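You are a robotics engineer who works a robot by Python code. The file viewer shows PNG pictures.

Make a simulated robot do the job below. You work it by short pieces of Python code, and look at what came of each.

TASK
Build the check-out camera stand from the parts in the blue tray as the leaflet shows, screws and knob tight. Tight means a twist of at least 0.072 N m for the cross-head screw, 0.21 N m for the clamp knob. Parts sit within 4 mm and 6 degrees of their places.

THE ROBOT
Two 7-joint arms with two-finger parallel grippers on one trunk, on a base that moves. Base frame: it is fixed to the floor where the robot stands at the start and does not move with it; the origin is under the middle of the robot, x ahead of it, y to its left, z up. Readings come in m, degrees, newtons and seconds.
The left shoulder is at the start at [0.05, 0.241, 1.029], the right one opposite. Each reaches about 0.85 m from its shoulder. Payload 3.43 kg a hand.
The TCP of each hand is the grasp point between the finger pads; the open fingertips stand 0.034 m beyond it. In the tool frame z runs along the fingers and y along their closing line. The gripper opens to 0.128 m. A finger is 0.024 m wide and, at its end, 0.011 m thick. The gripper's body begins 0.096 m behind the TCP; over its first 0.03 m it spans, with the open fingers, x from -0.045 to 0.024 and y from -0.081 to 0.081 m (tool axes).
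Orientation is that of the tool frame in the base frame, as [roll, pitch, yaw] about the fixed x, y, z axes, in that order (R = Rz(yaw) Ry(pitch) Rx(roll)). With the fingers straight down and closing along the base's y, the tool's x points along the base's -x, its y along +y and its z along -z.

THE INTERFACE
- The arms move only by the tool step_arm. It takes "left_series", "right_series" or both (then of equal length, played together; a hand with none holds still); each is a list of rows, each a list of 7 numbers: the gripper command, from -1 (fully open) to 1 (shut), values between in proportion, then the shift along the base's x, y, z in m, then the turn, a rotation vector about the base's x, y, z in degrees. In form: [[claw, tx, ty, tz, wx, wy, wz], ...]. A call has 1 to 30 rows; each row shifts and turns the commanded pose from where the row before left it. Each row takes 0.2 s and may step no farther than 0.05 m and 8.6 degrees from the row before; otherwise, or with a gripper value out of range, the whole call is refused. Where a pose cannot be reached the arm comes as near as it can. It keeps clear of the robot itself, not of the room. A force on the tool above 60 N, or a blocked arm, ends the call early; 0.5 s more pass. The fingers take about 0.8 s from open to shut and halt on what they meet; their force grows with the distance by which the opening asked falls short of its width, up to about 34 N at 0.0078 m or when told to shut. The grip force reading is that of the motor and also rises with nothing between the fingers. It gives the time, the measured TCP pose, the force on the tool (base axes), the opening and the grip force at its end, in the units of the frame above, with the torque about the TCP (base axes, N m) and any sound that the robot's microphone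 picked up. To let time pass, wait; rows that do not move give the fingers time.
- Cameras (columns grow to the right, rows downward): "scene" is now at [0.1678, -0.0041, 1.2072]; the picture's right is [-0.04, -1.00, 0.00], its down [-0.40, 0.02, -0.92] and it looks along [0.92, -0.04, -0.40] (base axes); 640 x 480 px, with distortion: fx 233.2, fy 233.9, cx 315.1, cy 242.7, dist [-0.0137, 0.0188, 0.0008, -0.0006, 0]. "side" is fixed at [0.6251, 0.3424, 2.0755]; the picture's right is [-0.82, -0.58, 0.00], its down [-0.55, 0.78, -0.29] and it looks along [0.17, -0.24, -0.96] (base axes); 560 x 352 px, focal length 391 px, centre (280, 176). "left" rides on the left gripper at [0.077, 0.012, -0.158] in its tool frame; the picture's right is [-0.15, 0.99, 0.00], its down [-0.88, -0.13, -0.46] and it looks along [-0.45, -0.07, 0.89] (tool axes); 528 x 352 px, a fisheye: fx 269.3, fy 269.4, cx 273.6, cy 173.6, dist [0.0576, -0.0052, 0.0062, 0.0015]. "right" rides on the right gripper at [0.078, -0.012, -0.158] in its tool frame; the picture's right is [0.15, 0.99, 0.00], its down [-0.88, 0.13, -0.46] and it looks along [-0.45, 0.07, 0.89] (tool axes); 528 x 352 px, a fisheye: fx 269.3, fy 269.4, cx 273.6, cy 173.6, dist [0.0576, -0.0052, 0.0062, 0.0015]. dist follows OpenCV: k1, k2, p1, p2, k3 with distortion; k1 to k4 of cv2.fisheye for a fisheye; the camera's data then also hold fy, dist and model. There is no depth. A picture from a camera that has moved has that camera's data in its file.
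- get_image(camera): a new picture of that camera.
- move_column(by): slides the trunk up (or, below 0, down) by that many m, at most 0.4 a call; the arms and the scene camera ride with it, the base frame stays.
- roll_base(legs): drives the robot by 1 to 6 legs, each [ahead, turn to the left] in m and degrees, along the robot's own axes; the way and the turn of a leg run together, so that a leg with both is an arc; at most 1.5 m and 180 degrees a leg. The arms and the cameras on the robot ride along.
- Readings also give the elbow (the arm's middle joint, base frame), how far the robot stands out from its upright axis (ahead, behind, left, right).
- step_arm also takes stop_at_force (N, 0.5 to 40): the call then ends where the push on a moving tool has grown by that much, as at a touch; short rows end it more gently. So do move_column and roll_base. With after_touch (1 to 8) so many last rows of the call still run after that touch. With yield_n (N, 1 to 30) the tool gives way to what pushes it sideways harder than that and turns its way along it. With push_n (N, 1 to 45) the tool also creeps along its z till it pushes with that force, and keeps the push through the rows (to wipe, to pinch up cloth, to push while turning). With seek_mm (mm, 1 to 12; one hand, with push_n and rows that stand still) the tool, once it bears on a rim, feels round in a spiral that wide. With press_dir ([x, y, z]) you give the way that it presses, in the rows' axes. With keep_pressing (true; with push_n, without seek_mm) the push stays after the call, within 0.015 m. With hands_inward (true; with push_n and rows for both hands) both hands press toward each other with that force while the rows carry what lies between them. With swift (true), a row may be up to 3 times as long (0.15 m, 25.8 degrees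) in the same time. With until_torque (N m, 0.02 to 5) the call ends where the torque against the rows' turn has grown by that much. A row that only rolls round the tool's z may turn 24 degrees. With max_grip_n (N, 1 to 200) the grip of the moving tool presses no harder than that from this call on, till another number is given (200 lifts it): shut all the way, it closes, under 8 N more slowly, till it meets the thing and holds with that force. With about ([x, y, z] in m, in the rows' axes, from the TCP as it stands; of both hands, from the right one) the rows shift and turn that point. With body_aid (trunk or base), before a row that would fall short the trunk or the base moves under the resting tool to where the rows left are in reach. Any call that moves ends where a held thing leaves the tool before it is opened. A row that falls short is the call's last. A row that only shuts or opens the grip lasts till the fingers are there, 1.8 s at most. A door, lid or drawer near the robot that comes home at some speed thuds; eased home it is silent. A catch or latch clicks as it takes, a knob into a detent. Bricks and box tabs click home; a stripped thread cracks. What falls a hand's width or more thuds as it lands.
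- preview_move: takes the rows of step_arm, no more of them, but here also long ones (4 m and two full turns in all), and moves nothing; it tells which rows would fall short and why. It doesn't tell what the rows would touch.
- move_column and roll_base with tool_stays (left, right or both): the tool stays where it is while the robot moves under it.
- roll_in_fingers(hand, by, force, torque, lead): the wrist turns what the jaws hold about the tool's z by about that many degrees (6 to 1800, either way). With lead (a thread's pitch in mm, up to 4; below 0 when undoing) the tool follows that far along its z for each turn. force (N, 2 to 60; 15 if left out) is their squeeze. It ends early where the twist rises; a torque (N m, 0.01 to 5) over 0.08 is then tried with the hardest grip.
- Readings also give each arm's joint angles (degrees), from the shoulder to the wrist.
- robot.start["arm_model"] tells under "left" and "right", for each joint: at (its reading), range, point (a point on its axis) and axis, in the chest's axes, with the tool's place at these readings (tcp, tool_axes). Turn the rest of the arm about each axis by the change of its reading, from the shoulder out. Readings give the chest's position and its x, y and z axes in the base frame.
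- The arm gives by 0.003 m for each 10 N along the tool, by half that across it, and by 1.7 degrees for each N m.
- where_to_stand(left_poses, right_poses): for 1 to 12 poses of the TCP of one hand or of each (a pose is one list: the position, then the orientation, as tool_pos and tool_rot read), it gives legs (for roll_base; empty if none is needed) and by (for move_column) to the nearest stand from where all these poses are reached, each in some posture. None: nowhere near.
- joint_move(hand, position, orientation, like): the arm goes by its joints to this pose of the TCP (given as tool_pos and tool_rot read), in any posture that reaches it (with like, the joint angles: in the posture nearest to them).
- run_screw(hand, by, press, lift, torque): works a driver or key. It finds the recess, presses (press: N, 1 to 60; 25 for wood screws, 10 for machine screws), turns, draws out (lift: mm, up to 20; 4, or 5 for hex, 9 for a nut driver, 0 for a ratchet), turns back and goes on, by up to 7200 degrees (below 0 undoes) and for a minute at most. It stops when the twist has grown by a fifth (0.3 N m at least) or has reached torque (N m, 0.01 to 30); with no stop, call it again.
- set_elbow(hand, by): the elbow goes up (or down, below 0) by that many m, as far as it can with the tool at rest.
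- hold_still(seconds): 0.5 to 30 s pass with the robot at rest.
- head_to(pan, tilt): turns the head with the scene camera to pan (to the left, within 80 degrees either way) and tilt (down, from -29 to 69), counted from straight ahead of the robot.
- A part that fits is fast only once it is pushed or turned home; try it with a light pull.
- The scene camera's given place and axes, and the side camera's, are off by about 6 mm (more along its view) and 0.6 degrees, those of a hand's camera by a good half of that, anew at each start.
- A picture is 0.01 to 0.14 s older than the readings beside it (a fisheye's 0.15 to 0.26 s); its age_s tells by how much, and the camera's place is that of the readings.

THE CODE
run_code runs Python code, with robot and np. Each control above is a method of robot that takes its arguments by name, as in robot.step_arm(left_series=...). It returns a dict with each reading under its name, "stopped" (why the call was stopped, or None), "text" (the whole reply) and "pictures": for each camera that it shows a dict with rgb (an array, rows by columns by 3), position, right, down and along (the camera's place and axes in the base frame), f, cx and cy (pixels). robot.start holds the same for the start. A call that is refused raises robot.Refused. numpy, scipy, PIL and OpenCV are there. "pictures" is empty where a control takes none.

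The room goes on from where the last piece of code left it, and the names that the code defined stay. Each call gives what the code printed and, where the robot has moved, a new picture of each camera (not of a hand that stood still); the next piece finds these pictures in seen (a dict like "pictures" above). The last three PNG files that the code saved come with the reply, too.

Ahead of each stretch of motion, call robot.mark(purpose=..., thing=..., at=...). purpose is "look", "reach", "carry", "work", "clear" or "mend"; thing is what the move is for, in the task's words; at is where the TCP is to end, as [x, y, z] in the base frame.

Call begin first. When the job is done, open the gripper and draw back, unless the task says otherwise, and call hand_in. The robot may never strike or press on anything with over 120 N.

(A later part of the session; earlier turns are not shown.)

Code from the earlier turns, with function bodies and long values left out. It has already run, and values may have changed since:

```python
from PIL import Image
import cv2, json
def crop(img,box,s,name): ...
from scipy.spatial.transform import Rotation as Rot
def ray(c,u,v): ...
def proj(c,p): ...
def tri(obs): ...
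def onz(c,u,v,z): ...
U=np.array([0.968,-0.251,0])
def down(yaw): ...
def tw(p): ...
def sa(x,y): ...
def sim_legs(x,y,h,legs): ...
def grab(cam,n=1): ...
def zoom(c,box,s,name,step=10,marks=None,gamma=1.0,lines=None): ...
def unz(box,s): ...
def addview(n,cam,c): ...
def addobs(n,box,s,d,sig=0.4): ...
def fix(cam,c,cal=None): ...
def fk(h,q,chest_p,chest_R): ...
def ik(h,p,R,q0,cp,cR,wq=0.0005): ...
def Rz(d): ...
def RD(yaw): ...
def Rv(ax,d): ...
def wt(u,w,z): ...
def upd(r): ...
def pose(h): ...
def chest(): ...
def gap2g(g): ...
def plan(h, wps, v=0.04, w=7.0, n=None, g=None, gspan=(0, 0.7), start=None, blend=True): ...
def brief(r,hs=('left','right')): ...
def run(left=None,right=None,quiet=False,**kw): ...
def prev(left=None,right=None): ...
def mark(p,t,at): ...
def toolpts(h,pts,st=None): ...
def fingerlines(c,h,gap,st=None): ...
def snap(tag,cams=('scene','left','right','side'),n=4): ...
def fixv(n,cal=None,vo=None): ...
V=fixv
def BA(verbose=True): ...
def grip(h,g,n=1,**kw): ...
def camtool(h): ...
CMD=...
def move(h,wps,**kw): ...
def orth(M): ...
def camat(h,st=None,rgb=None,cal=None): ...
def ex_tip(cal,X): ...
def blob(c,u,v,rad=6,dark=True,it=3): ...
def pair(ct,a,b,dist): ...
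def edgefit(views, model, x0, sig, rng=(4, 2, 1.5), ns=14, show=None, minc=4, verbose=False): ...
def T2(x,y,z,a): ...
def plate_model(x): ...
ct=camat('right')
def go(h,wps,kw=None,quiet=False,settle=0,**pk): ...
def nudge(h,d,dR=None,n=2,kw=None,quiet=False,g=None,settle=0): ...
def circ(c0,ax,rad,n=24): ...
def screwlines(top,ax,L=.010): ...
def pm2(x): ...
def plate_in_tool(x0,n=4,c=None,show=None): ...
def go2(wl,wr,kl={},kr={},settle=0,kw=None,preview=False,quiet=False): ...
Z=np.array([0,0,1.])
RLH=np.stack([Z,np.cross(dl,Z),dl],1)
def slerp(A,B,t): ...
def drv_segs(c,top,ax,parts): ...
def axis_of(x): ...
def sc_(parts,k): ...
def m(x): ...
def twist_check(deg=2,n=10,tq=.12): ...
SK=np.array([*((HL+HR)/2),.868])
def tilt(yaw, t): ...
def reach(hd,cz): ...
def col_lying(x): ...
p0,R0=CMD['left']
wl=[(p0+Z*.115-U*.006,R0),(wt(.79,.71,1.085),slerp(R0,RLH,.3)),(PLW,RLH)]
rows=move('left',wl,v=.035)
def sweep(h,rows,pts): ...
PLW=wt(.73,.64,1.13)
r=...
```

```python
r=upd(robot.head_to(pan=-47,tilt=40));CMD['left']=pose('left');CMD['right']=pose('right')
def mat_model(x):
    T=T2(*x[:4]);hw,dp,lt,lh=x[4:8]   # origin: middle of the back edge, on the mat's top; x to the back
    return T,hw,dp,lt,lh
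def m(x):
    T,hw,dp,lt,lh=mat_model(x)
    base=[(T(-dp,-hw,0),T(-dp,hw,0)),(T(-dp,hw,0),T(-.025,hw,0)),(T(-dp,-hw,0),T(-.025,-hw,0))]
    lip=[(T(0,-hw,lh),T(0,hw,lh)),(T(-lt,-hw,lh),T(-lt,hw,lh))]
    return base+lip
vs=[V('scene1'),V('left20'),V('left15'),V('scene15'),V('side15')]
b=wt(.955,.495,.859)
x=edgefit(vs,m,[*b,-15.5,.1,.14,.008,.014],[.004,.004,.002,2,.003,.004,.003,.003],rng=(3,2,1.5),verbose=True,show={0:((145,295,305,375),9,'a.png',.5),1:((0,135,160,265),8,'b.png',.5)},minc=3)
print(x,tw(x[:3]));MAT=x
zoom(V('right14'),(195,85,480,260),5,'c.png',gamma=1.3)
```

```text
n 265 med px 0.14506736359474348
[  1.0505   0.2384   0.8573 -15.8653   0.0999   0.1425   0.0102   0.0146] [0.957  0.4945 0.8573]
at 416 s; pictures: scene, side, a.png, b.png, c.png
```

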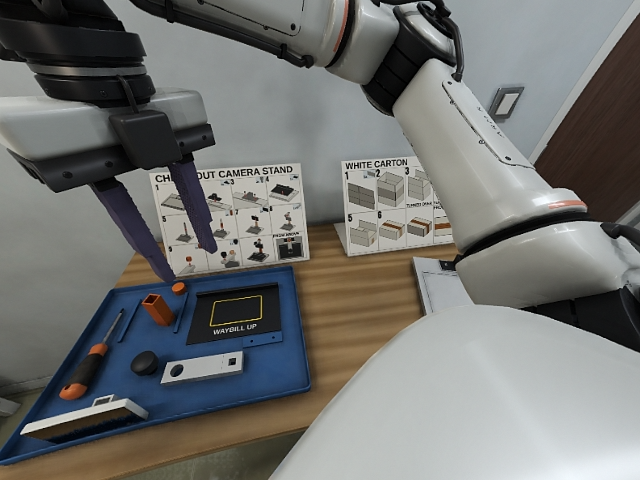

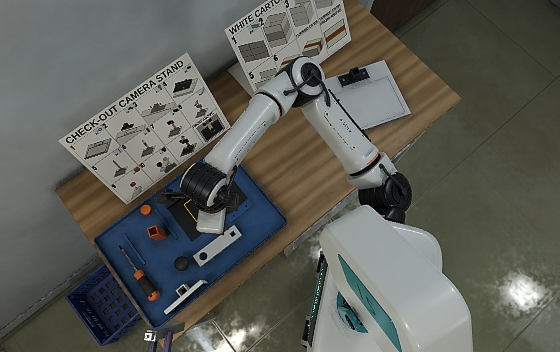

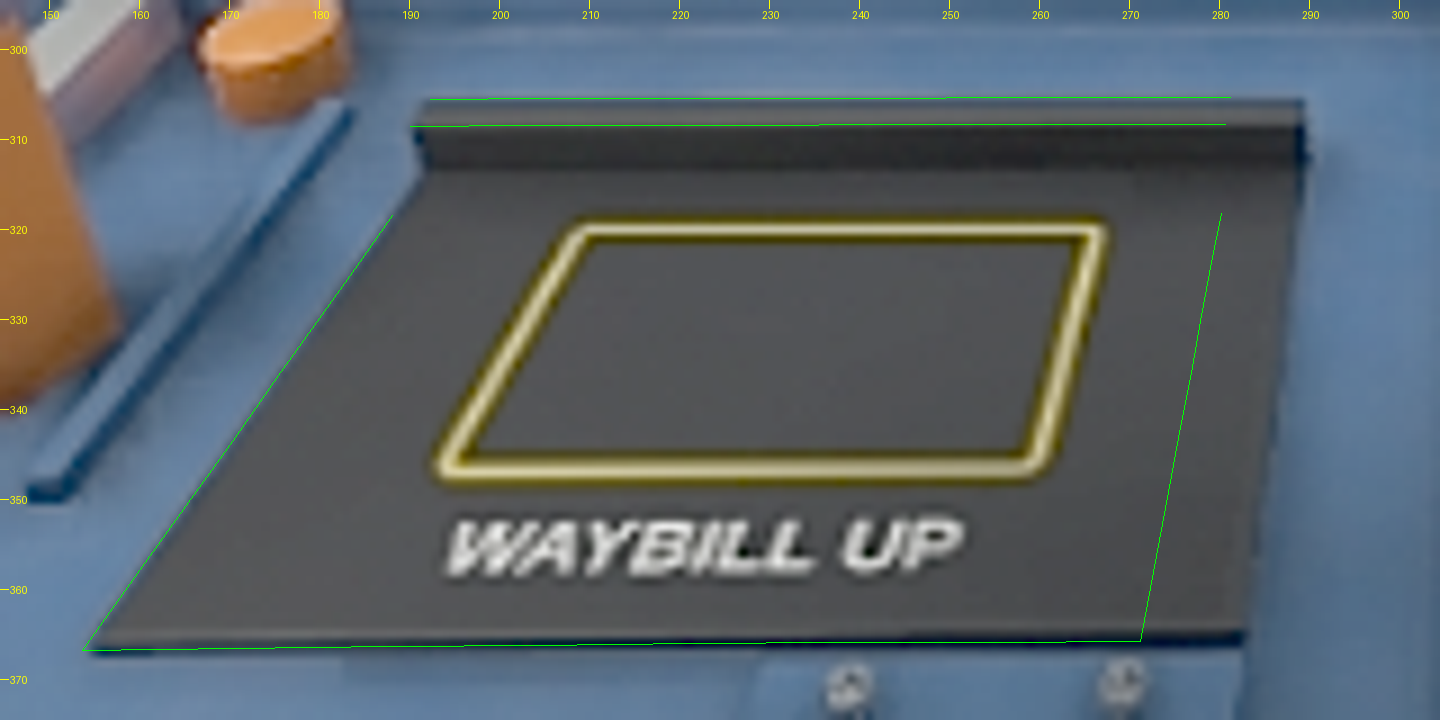

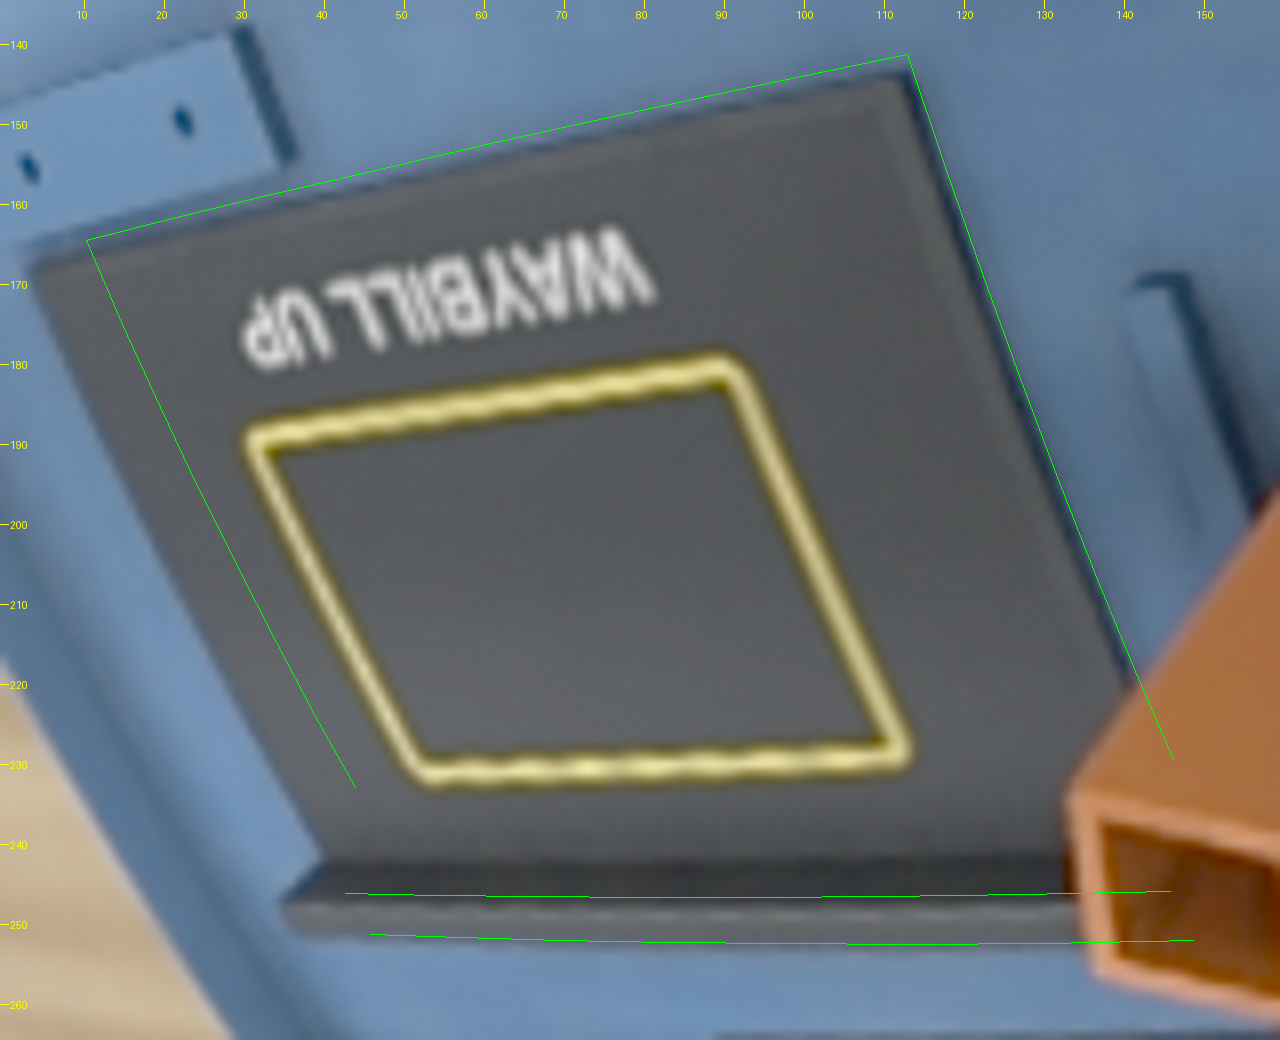

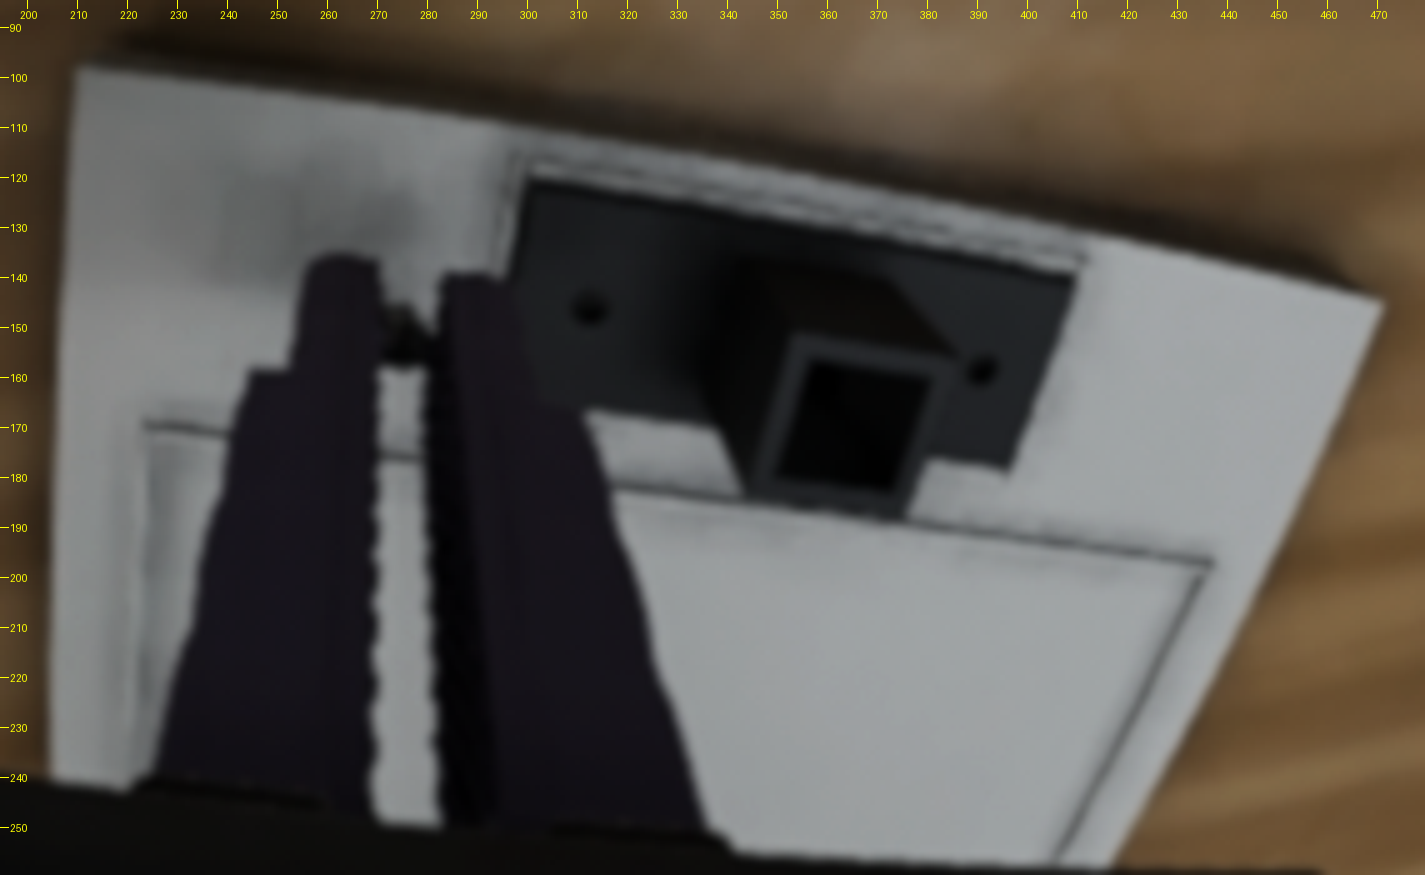

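```python
b=wt(.957,.485,.859)
x=edgefit(vs,m,[*b,-15.5,.11,.14,.008,.014],[.004,.004,.001,2,.003,.002,.003,.003],rng=(3,2,1.5),verbose=True,minc=3,show={0:((145,295,305,375),7,'a.png',.5)})
print(x,tw(x[:3]));MAT=x
def ortho(c,T,xr,yr,z,res=.0004,name=None,gamma=1):
    xs=np.arange(xr[1],xr[0],-res);ys=np.arange(yr[1],yr[0],-res)
    o=T(0,0,z);ex=T(1,0,z)-o;ey=T(0,1,z)-o
    Pp=o+xs[:,None,None]*ex+ys[None,:,None]*ey;q=proj(c,Pp.reshape(-1,3)).reshape(len(xs),len(ys),2).astype(np.float32)
    im=cv2.remap(c['rgb'],q[...,0],q[...,1],cv2.INTER_CUBIC)
    if name: Image.fromarray((255*(im/255.)**gamma).astype(np.uint8)).save(name)
    return im.astype(float).mean(2),xs,ys
def plate_world(x):
    T=T2(*x[:4]);w=.13;b=.028;f=b-x[4]
    return [(T(b,-w,0),T(b,-.06,0)),(T(b,.06,0),T(b,w,0)),(T(b,-w,0),T(f,-w,0)),(T(b,w,0),T(f,w,0)),(T(f,-w,0),T(f,w,0))]
from scipy.signal import find_peaks
for n in('scene1','scene2','right1','side0','scene15'):
    c=V(n);x=edgefit([c],plate_world,[*SK,-34.5,.22],[.003,.003,.0003,.5,.001],rng=(3,2,1.5));T=T2(*x[:4])
    im,xs,ys=ortho(c,T,(-.2,.035),(-.135,.135),.001)
    pr_=im[:,(ys>.065)&(ys<.1)].mean(1);i,_=find_peaks(-pr_,prominence=3)
    pc=im[(xs<-.06)&(xs>-.12)].mean(0);j,_=find_peaks(-pc,prominence=3)
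    print(n,x,xs[i],ys[j])
c=camat('right',rgb=V('right14')['rgb']);x=edgefit([c],pm2,[-.0005,.0711,.065,.1],[.004]*3+[1]);T=T2(*x)
im,xs,ys=ortho(c,T,(-.07,.035),(-.135,.135),-.001)
pr_=im[:,(ys>.065)&(ys<.1)].mean(1);print(xs[find_peaks(-pr_,prominence=3)[0]]);pc=im[(xs<-.045)&(xs>-.06)].mean(0);print(ys[find_peaks(-pc,prominence=3)[0]])
```

```text
n 333 med px 0.19026789764048985
[  1.0475   0.2286   0.8577 -15.8798   0.1102   0.1425   0.01     0.0143] [0.9567 0.4842 0.8577]
scene1 [  0.837   -0.394    0.868  -34.539    0.2205] [ 0.031  -0.0286 -0.0386 -0.1782 -0.1842 -0.1954] [0.133  0.1134 0.1082]
scene2 [  0.8369  -0.3943   0.868  -34.5844   0.2206] [ 0.031  -0.0298 -0.0386 -0.177  -0.1838 -0.1958] [0.1326 0.1134 0.109 ]
right1 [  0.8374  -0.3935   0.8701 -34.5671   0.2206] [-0.039  -0.1838 -0.1966] [ 0.113 -0.111]
side0 [  0.8375  -0.3952   0.8681 -34.5184   0.2211] [ 0.031  -0.0382 -0.1842 -0.1962] [ 0.1134 -0.1126 -0.133 ]
scene15 [  0.8369  -0.3946   0.868  -34.674    0.2205] [ 0.0306  0.0174 -0.0302 -0.0386 -0.1766 -0.1838 -0.1958] [0.1326 0.1134 0.109  0.049 ]
[ 0.031  -0.0366]
[ 0.1326  0.111  -0.0542 -0.0746 -0.1102 -0.1162 -0.1322]
at 416 s; pictures: a.png
```

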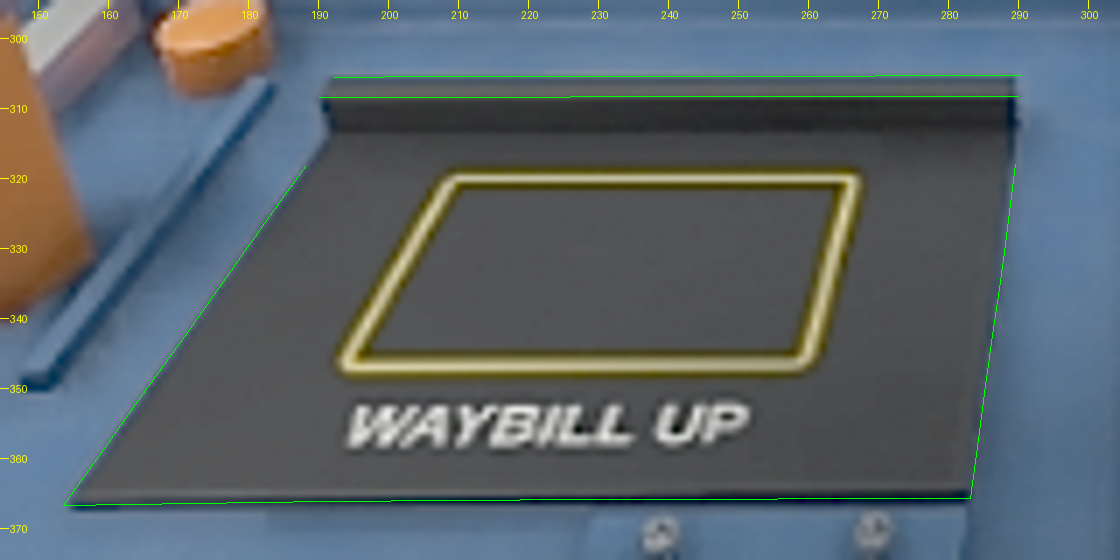

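```python
TM=T2(*MAT[:4]);GOFF=.025
PM=TM(-.0048,GOFF,0);PM[2]=.8945;RM=RD(MAT[3]-90)
mark('reach','mat (WAYBILL UP) by its lip',PM)
wr=[(PM+Z*.10-U*.02,RM),(PM+Z*.026,RM)]
prev(right=move('right',wr))
r=go('right',wr,g=gap2g(.03),settle=4)
snap('21',('right',),n=6)
zoom(V('right21'),(60,0,420,260),4,'a.png',gamma=.55,lines=[proj(V('right21'),np.linspace(a,b,10)) for a,b in m(MAT)])
```

```text
13 rows: every row is in reach
t 419.2
right: p [1.0513, 0.2555, 0.9193] tw [0.9535 0.5112 0.9193] rot [-179.9, 0.0, 74.1] F [-0.4, -0.2, -0.8] T [0.0, 0.0, -0.01] gap 0.0298 gf 0.0
   q [86.4, 27.2, -98.3, 61.9, -88.1, 79.8, -17.8] elbow [0.872, 0.0186, 1.2071]
right joints allow a turn about the tool's z of: [190.0, -150.0]
stops so far: 1
at 419 s; pictures: scene, right, side, a.png
```

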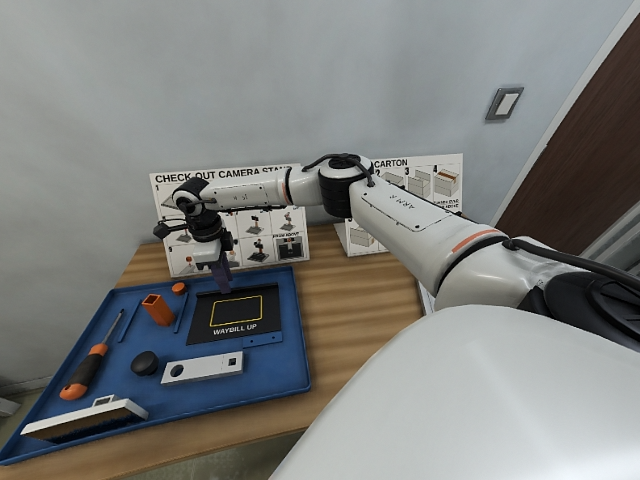

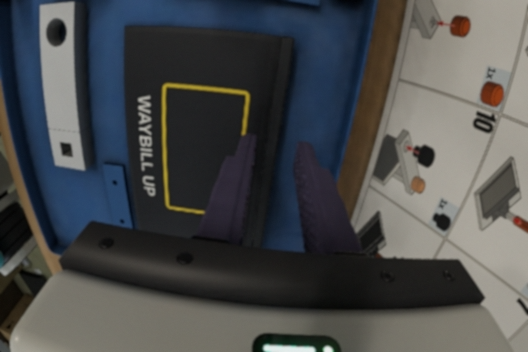

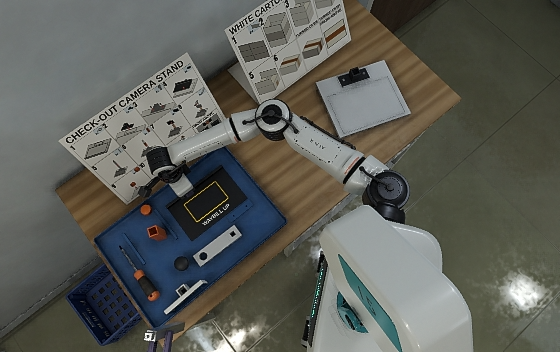

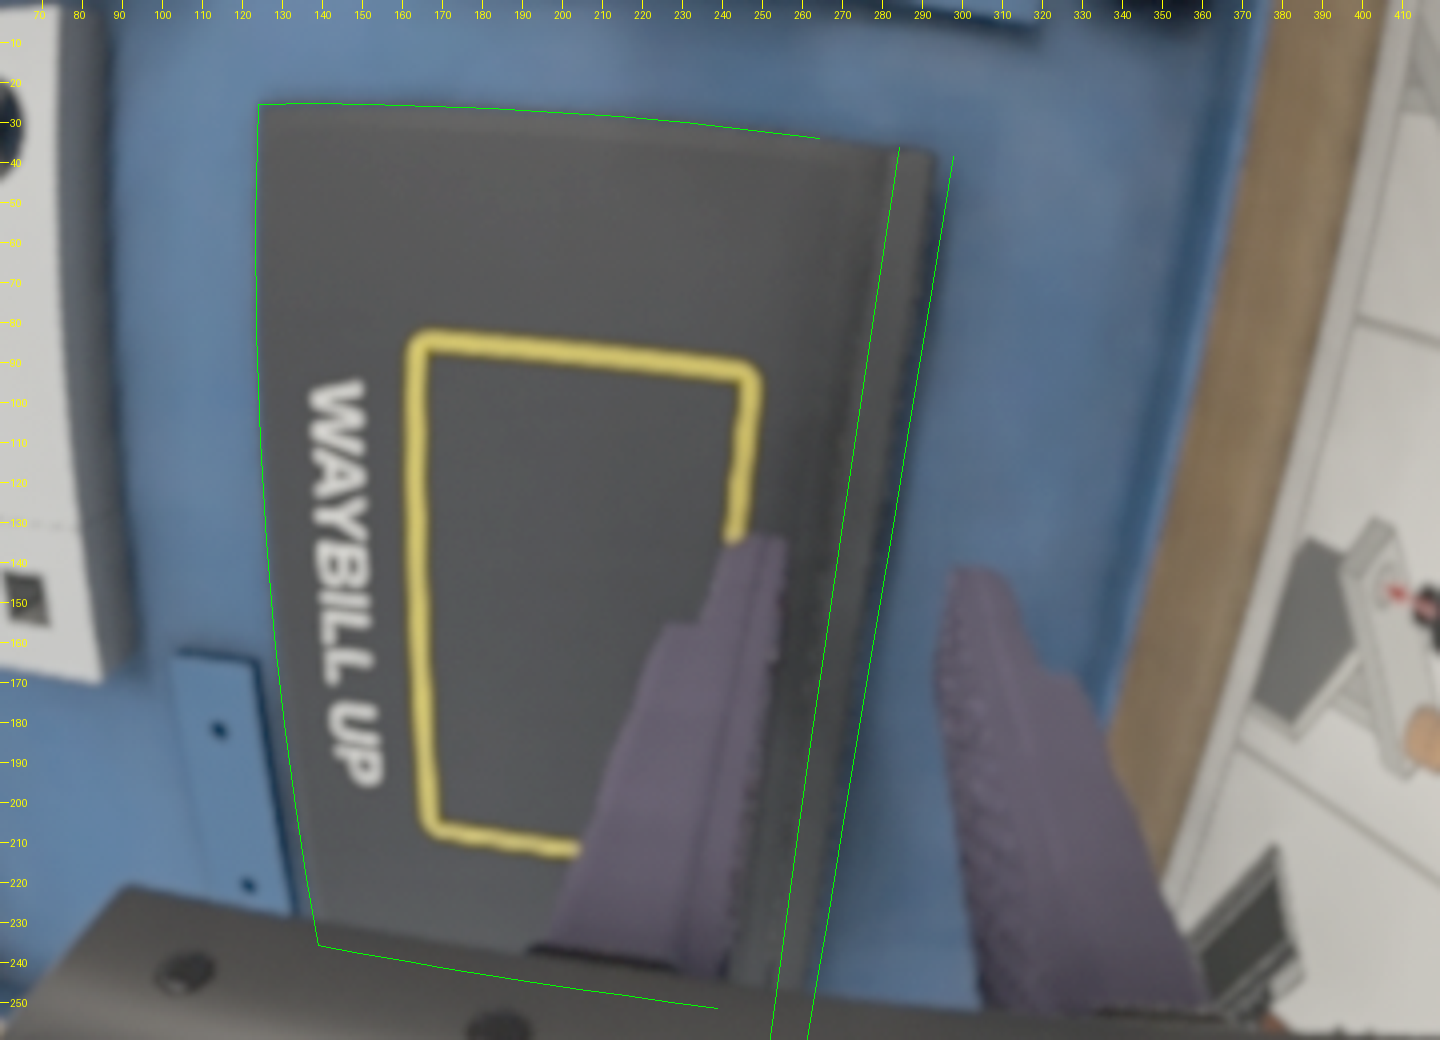

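```python
def mat_tool(x,dims=None,yel=True,edges=True):
    # tool frame; mat axes: a (to the back) = tool +y, b (to the left) = tool +x; origin: middle of back edge on the mat's top
    R=Rot.from_euler('xyz',[x[4],x[5],x[3]],degrees=True).as_matrix();o=np.array(x[:3])
    T=lambda a,b,h=0:o+R@np.array([b,a,-h])
    f,bk,hw,lw=dims if dims is not None else x[6:10]
    s=[]
    if edges: s+=[(T(-.14,.11),T(-.14,-.07)),(T(-.135,.11),T(-.02,.11)),(T(0,.11,.013),T(0,-.05,.013))]
    if yel:
        for d in(-lw,lw): s+=[(T(f-d,hw-.006),T(f-d,-hw+.006)),(T(f+.006,hw+d),T(bk-.006,hw+d)),(T(bk+d,hw-.006),T(bk+d,.04)),(T(f+.006,-hw-d),T(f+.03,-hw-d))]
    return s
c=camat('right',rgb=V('right21')['rgb'])
x=edgefit([c],mat_tool,[-.025,.0015,.06,0,0,0,-.1045,-.034,.062,.002],[.003,.003,.0007,1,.15,.15,.003,.003,.003,.0005],rng=(2.5,1.5,1.2),verbose=True,minc=2,show={0:((100,10,320,260),4,'a.png',.55)})
print(x);YD=x[6:10].copy()
```

```text
n 112 med px 0.1246906068709225
[-0.0249  0.0011  0.0611 -0.0802  0.0174 -0.0267 -0.1032 -0.0318  0.0613  0.002 ]
at 419 s; pictures: a.png
```

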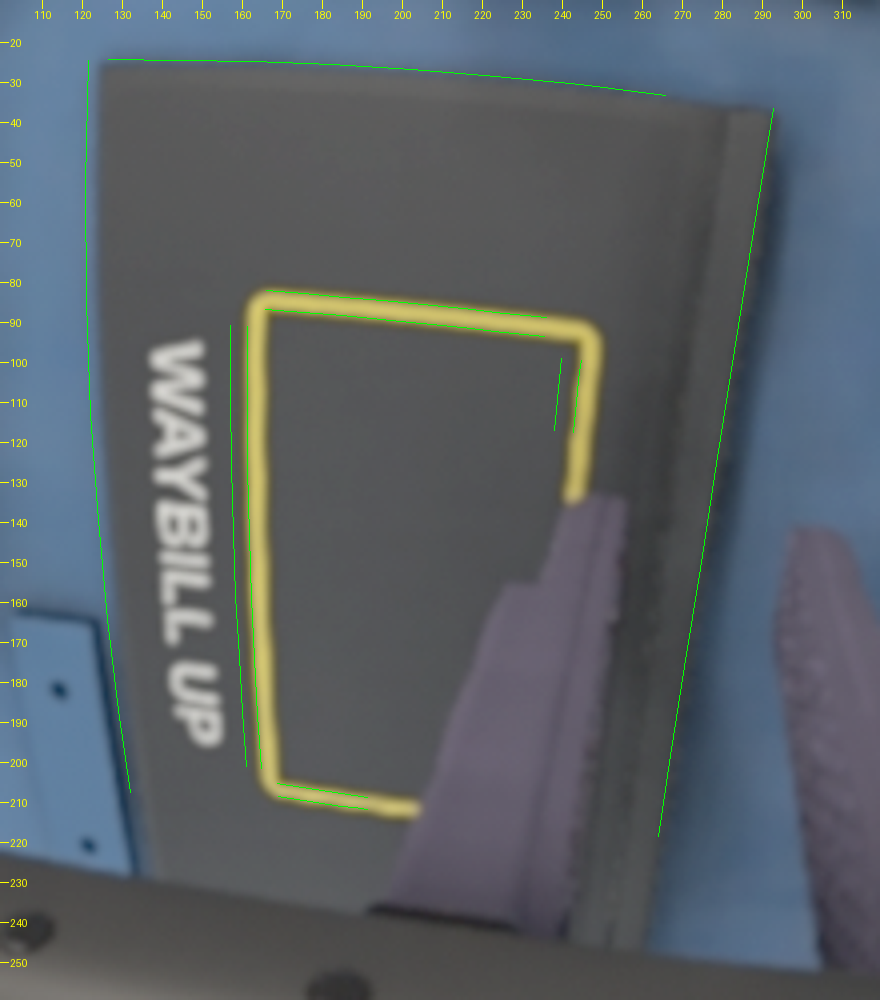

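```python
zoom(V('right21'),(260,20,315,75),16,'a.png',gamma=.5,step=5)
zoom(V('left20'),(25,230,75,262),18,'b.png',gamma=.5,step=5)
zoom(V('scene1'),(275,298,300,322),30,'c.png',gamma=.5,step=5)
```

```text
at 419 s; pictures: a.png, b.png, c.png
```

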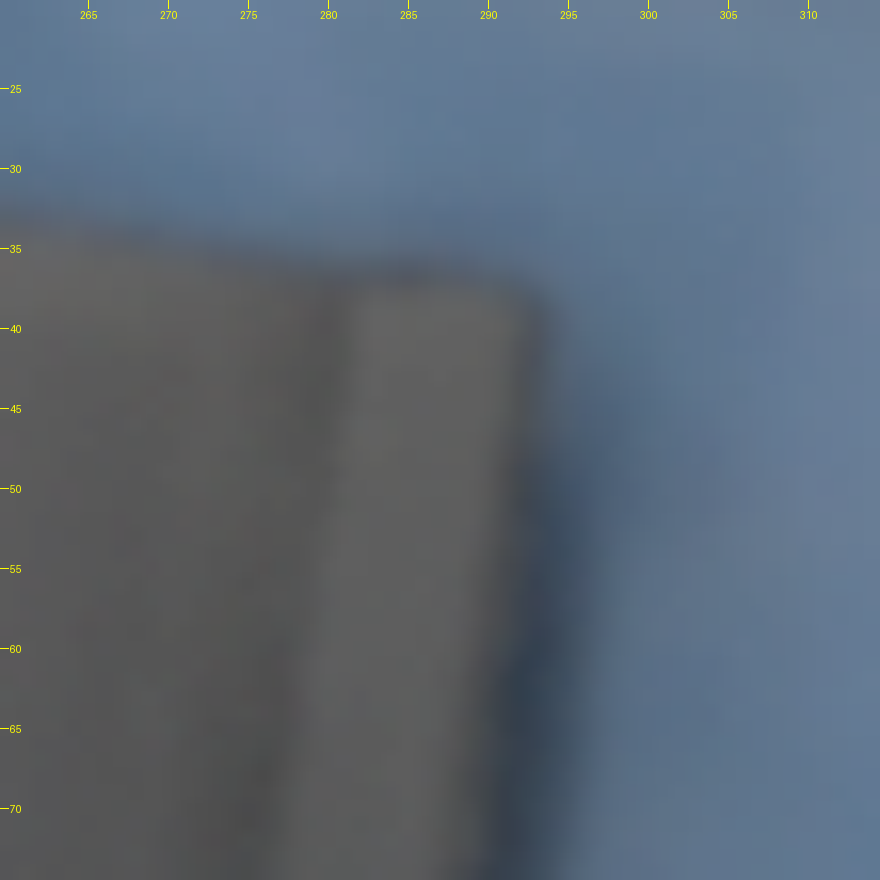

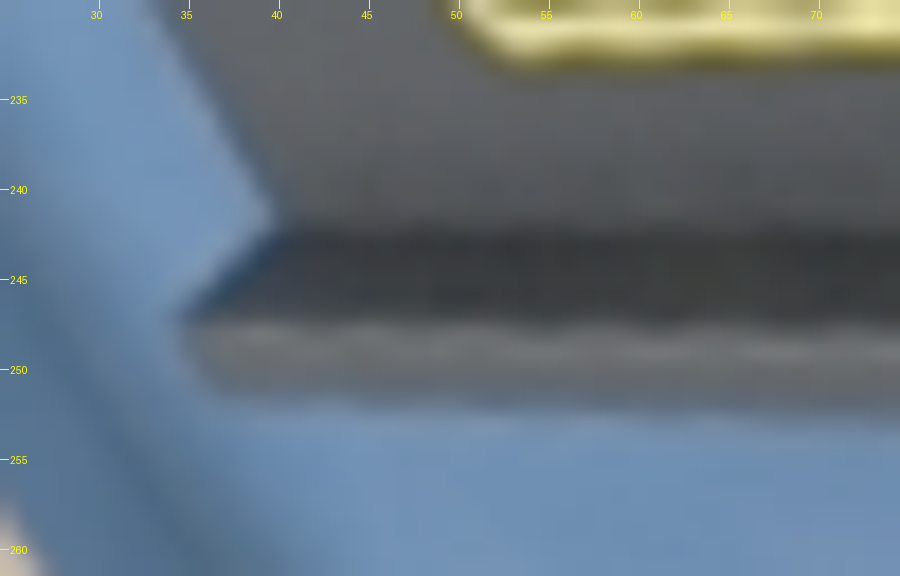

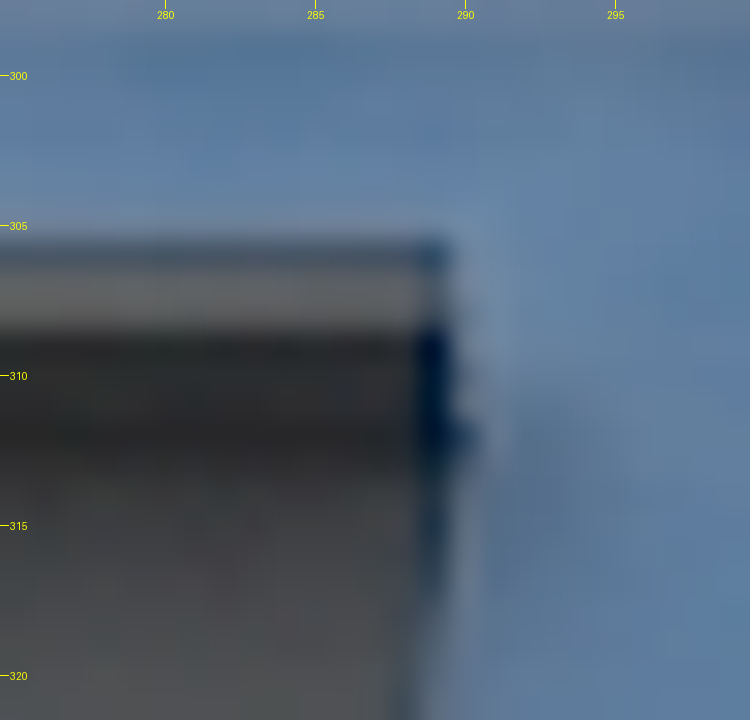

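```python
def mat_tool(x,dims=None,yel=True,edges=True,lip=True):
    R=Rot.from_euler('xyz',[x[4],x[5],x[3]],degrees=True).as_matrix();o=np.array(x[:3])
    T=lambda a,b,h=0:o+R@np.array([b,a,-h])
    f,bk,hw,lw=dims if dims is not None else x[6:10]
    s=[]
    if edges: s+=[(T(-.1395,.11),T(-.1395,-.07)),(T(-.135,.1095),T(-.02,.1095)),(T(-.0005,.11),T(-.0005,.045))]
    if yel:
        for d in(-lw,lw): s+=[(T(f-d,hw-.006),T(f-d,-hw+.006)),(T(f+.006,hw+d),T(bk-.006,hw+d)),(T(bk+d,hw-.006),T(bk+d,.045)),(T(f+.006,-hw-d),T(f+.03,-hw-d))]
    return s
x=edgefit([c],mat_tool,[-.0253,.0028,.061,0,0,0,-.1005,-.0295,.0613,.002],[.003,.003,.0007,1,.15,.15,.003,.003,.003,.0005],rng=(1.5,1.2,1),verbose=True,minc=2,show={0:((100,10,320,260),3.5,'a.png',.55)})
print(x);YD=x[6:10].copy()
e=onz(ct,286.4,41,.047);print(e)
R0=CMD['right'][1]
r=nudge('right',R0@np.array([0,e[1],.0245]),n=4,g=gap2g(.02),settle=1,quiet=True);print(r['right_tool_pos'],r['right_wrist_force'])
r=grip('right',1.0)
```

```text
n 154 med px 0.11567981591736856
[-0.0239  0.0031  0.0606 -0.4838 -0.1094 -0.8808 -0.1012 -0.0298  0.0607  0.0019]
[ 0.0812 -0.0033  0.047 ]
[1.0477, 0.2551, 0.8957] [-0.2, 0.0, -0.1]
t 421.2
right: p [1.0488, 0.2552, 0.8969] tw [0.9512 0.5103 0.8969] rot [-179.9, 0.0, 74.1] F [-0.6, 1.3, 0.1] T [0.06, 0.04, 0.01] gap 0.0094 gf 33.4
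   q [84.2, 26.7, -98.8, 61.3, -89.0, 77.6, -17.7] elbow [0.8675, 0.0207, 1.1954]
right joints allow a turn about the tool's z of: [190.0, -150.0]
stops so far: 1
at 421 s; pictures: scene, right, side, a.png
```

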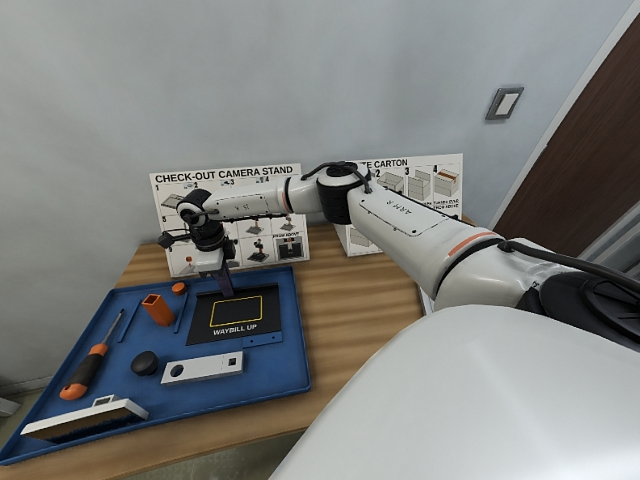

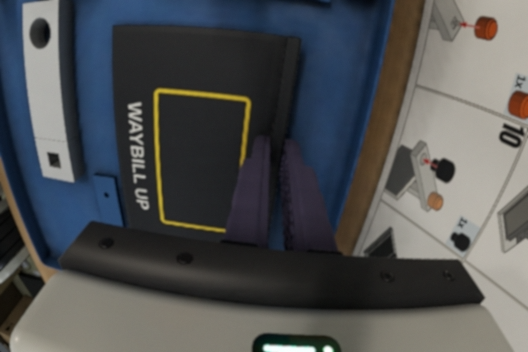

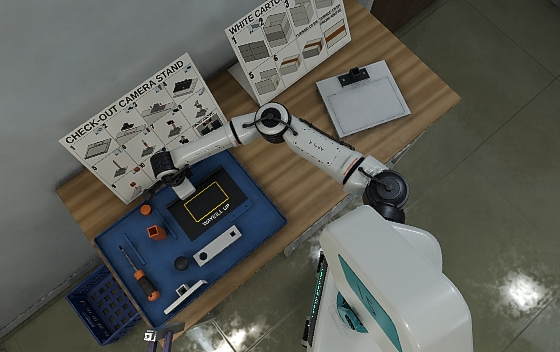

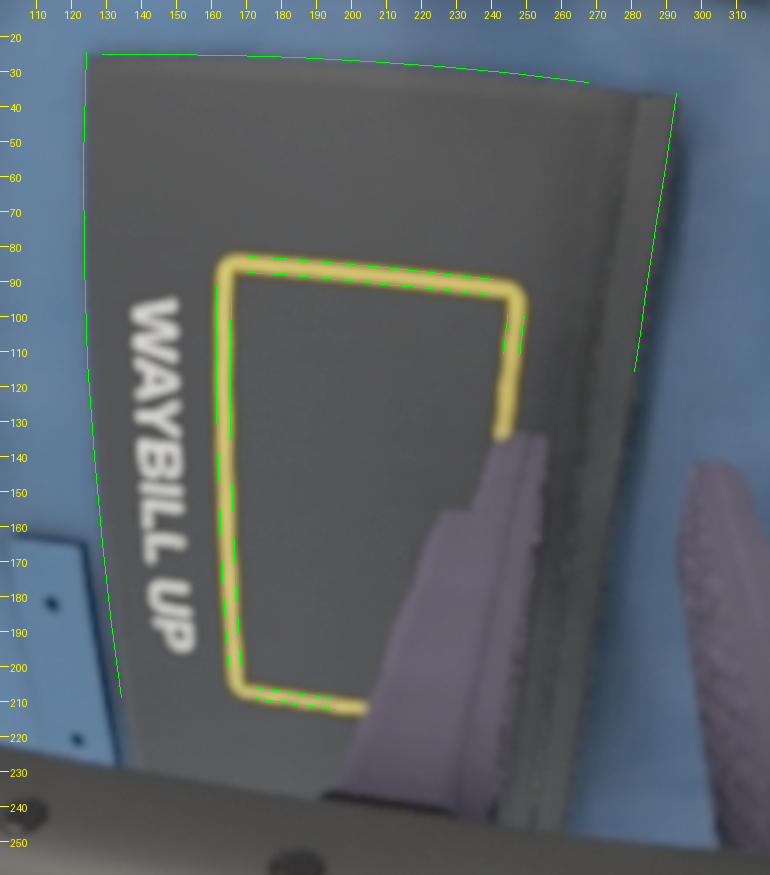

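```python
cM0=camat('right',rgb=grab('right',6)['rgb'])
x0=edgefit([cM0],lambda x:mat_tool(x,YD,edges=False),[-.025,.005,.036,0,0,0],[.003,.003,.002,1,1e-3,1e-3],rng=(2,1.5,1.2),verbose=True,minc=2,show={0:((100,10,320,260),3.5,'a.png',.55)});print(x0)
mark('carry','mat to the base plate',SK+Rz(-34.5)@[-.045,.025,.04])
r=nudge('right',Z*.06,n=6,settle=2)
cM1=camat('right',rgb=grab('right',6)['rgb'])
x1=edgefit([cM1],lambda x:mat_tool(x,YD,edges=False),x0,[.002,.002,.002,1,3,3],rng=(2,1.5,1.2),verbose=True,minc=2,show={0:((100,10,320,260),3.5,'b.png',.55)});print(x1)
```

```text
n 112 med px 0.20074551501123558
[-0.0237  0.0062  0.0364 -0.5951 -0.     -0.    ]
t 423.0
right: p [1.049, 0.254, 0.9557] tw [0.9517 0.5092 0.9557] rot [-180.0, -0.1, 74.0] F [-0.2, -0.7, -1.8] T [0.08, -0.08, -0.01] gap 0.0094 gf 34.3
   q [89.7, 28.5, -96.9, 64.6, -87.2, 83.5, -16.6] elbow [0.8724, 0.0149, 1.2271]
right joints allow a turn about the tool's z of: [190.0, -150.0]
stops so far: 1
n 112 med px 0.11201092093404137
[-0.0241  0.0059  0.0365 -0.406  -0.557  -0.8723]
at 423 s; pictures: scene, right, side, a.png, b.png
```

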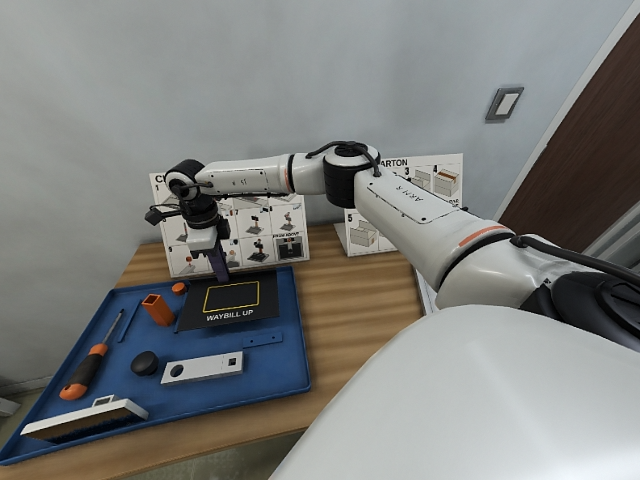

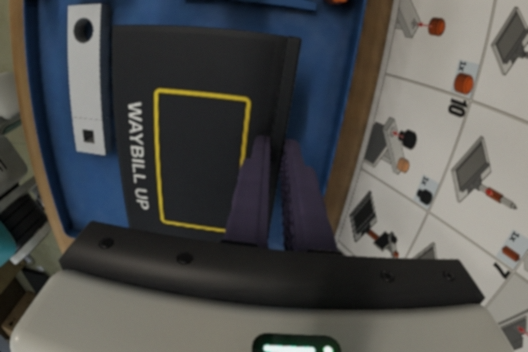

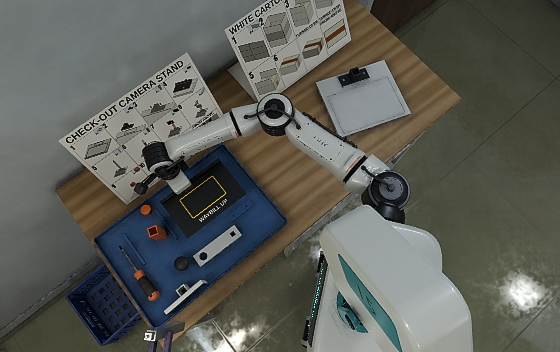

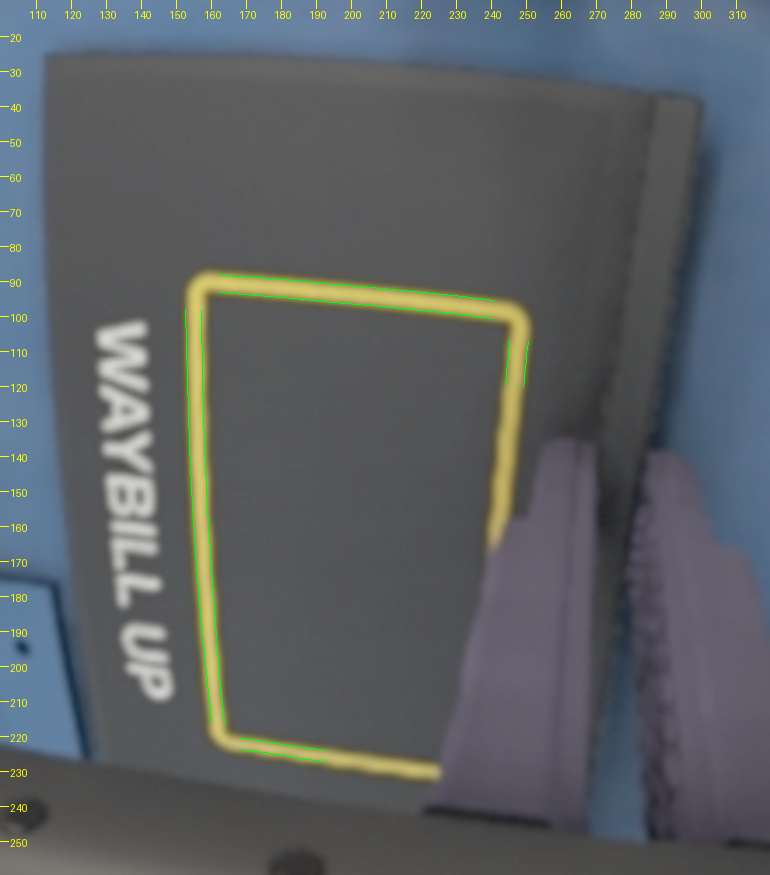

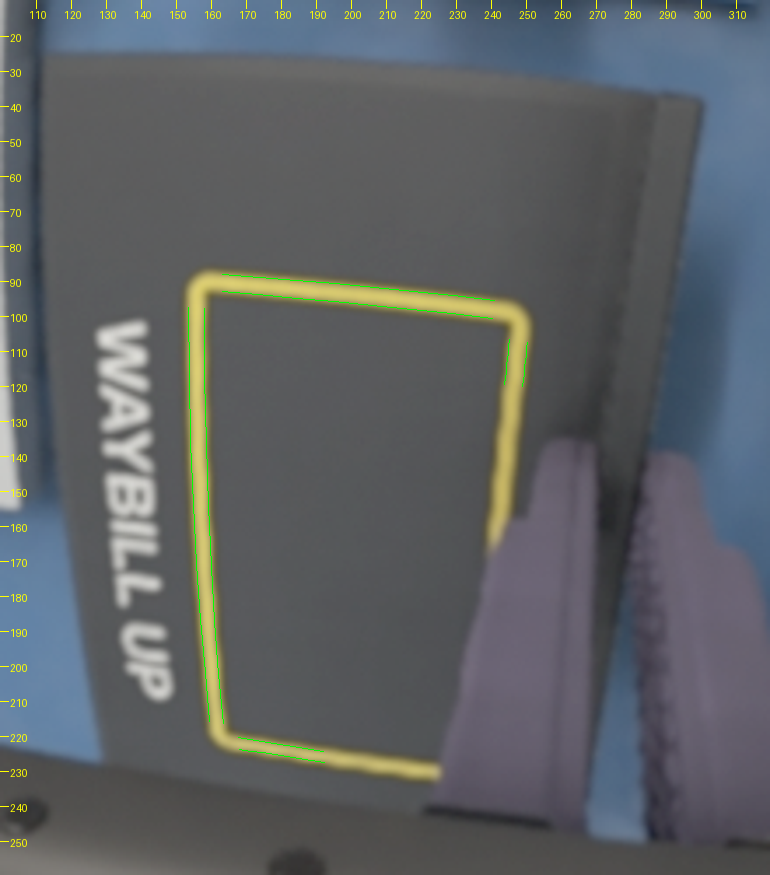

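```python
SK=np.array([.8372,-.3941,.868]);TP=T2(*SK,-34.55)
RMP=RD(-124.55-.45);PMP=TP(-.0455,.0245,.052)
p0,R0=CMD['right']
wr=[(PMP+Z*.04+(p0-PMP)*[.08,.08,0],RMP),(PMP+Z*.02,RMP),(PMP,RMP)]
prev(right=move('right',wr,v=.035))
r=go('right',wr,v=.035,settle=4)
c=grab('right',6);zoom(c,(90,0,380,260),4.5,'a.png',gamma=.8)
```

```text
25 rows: every row is in reach
t 428.9
right: p [0.815, -0.3494, 0.9186] tw [ 0.8766 -0.1337  0.9186] rot [-179.8, 0.0, 55.2] F [0.2, 0.2, -0.8] T [-0.02, -0.06, 0.01] gap 0.0094 gf 33.7
   q [95.4, 120.9, -105.5, 88.3, -92.4, 79.3, -65.6] elbow [0.5314, -0.278, 1.2144]
right joints allow a turn about the tool's z of: [240.0, -100.0]
stops so far: 1
at 429 s; pictures: scene, right, side, a.png
```

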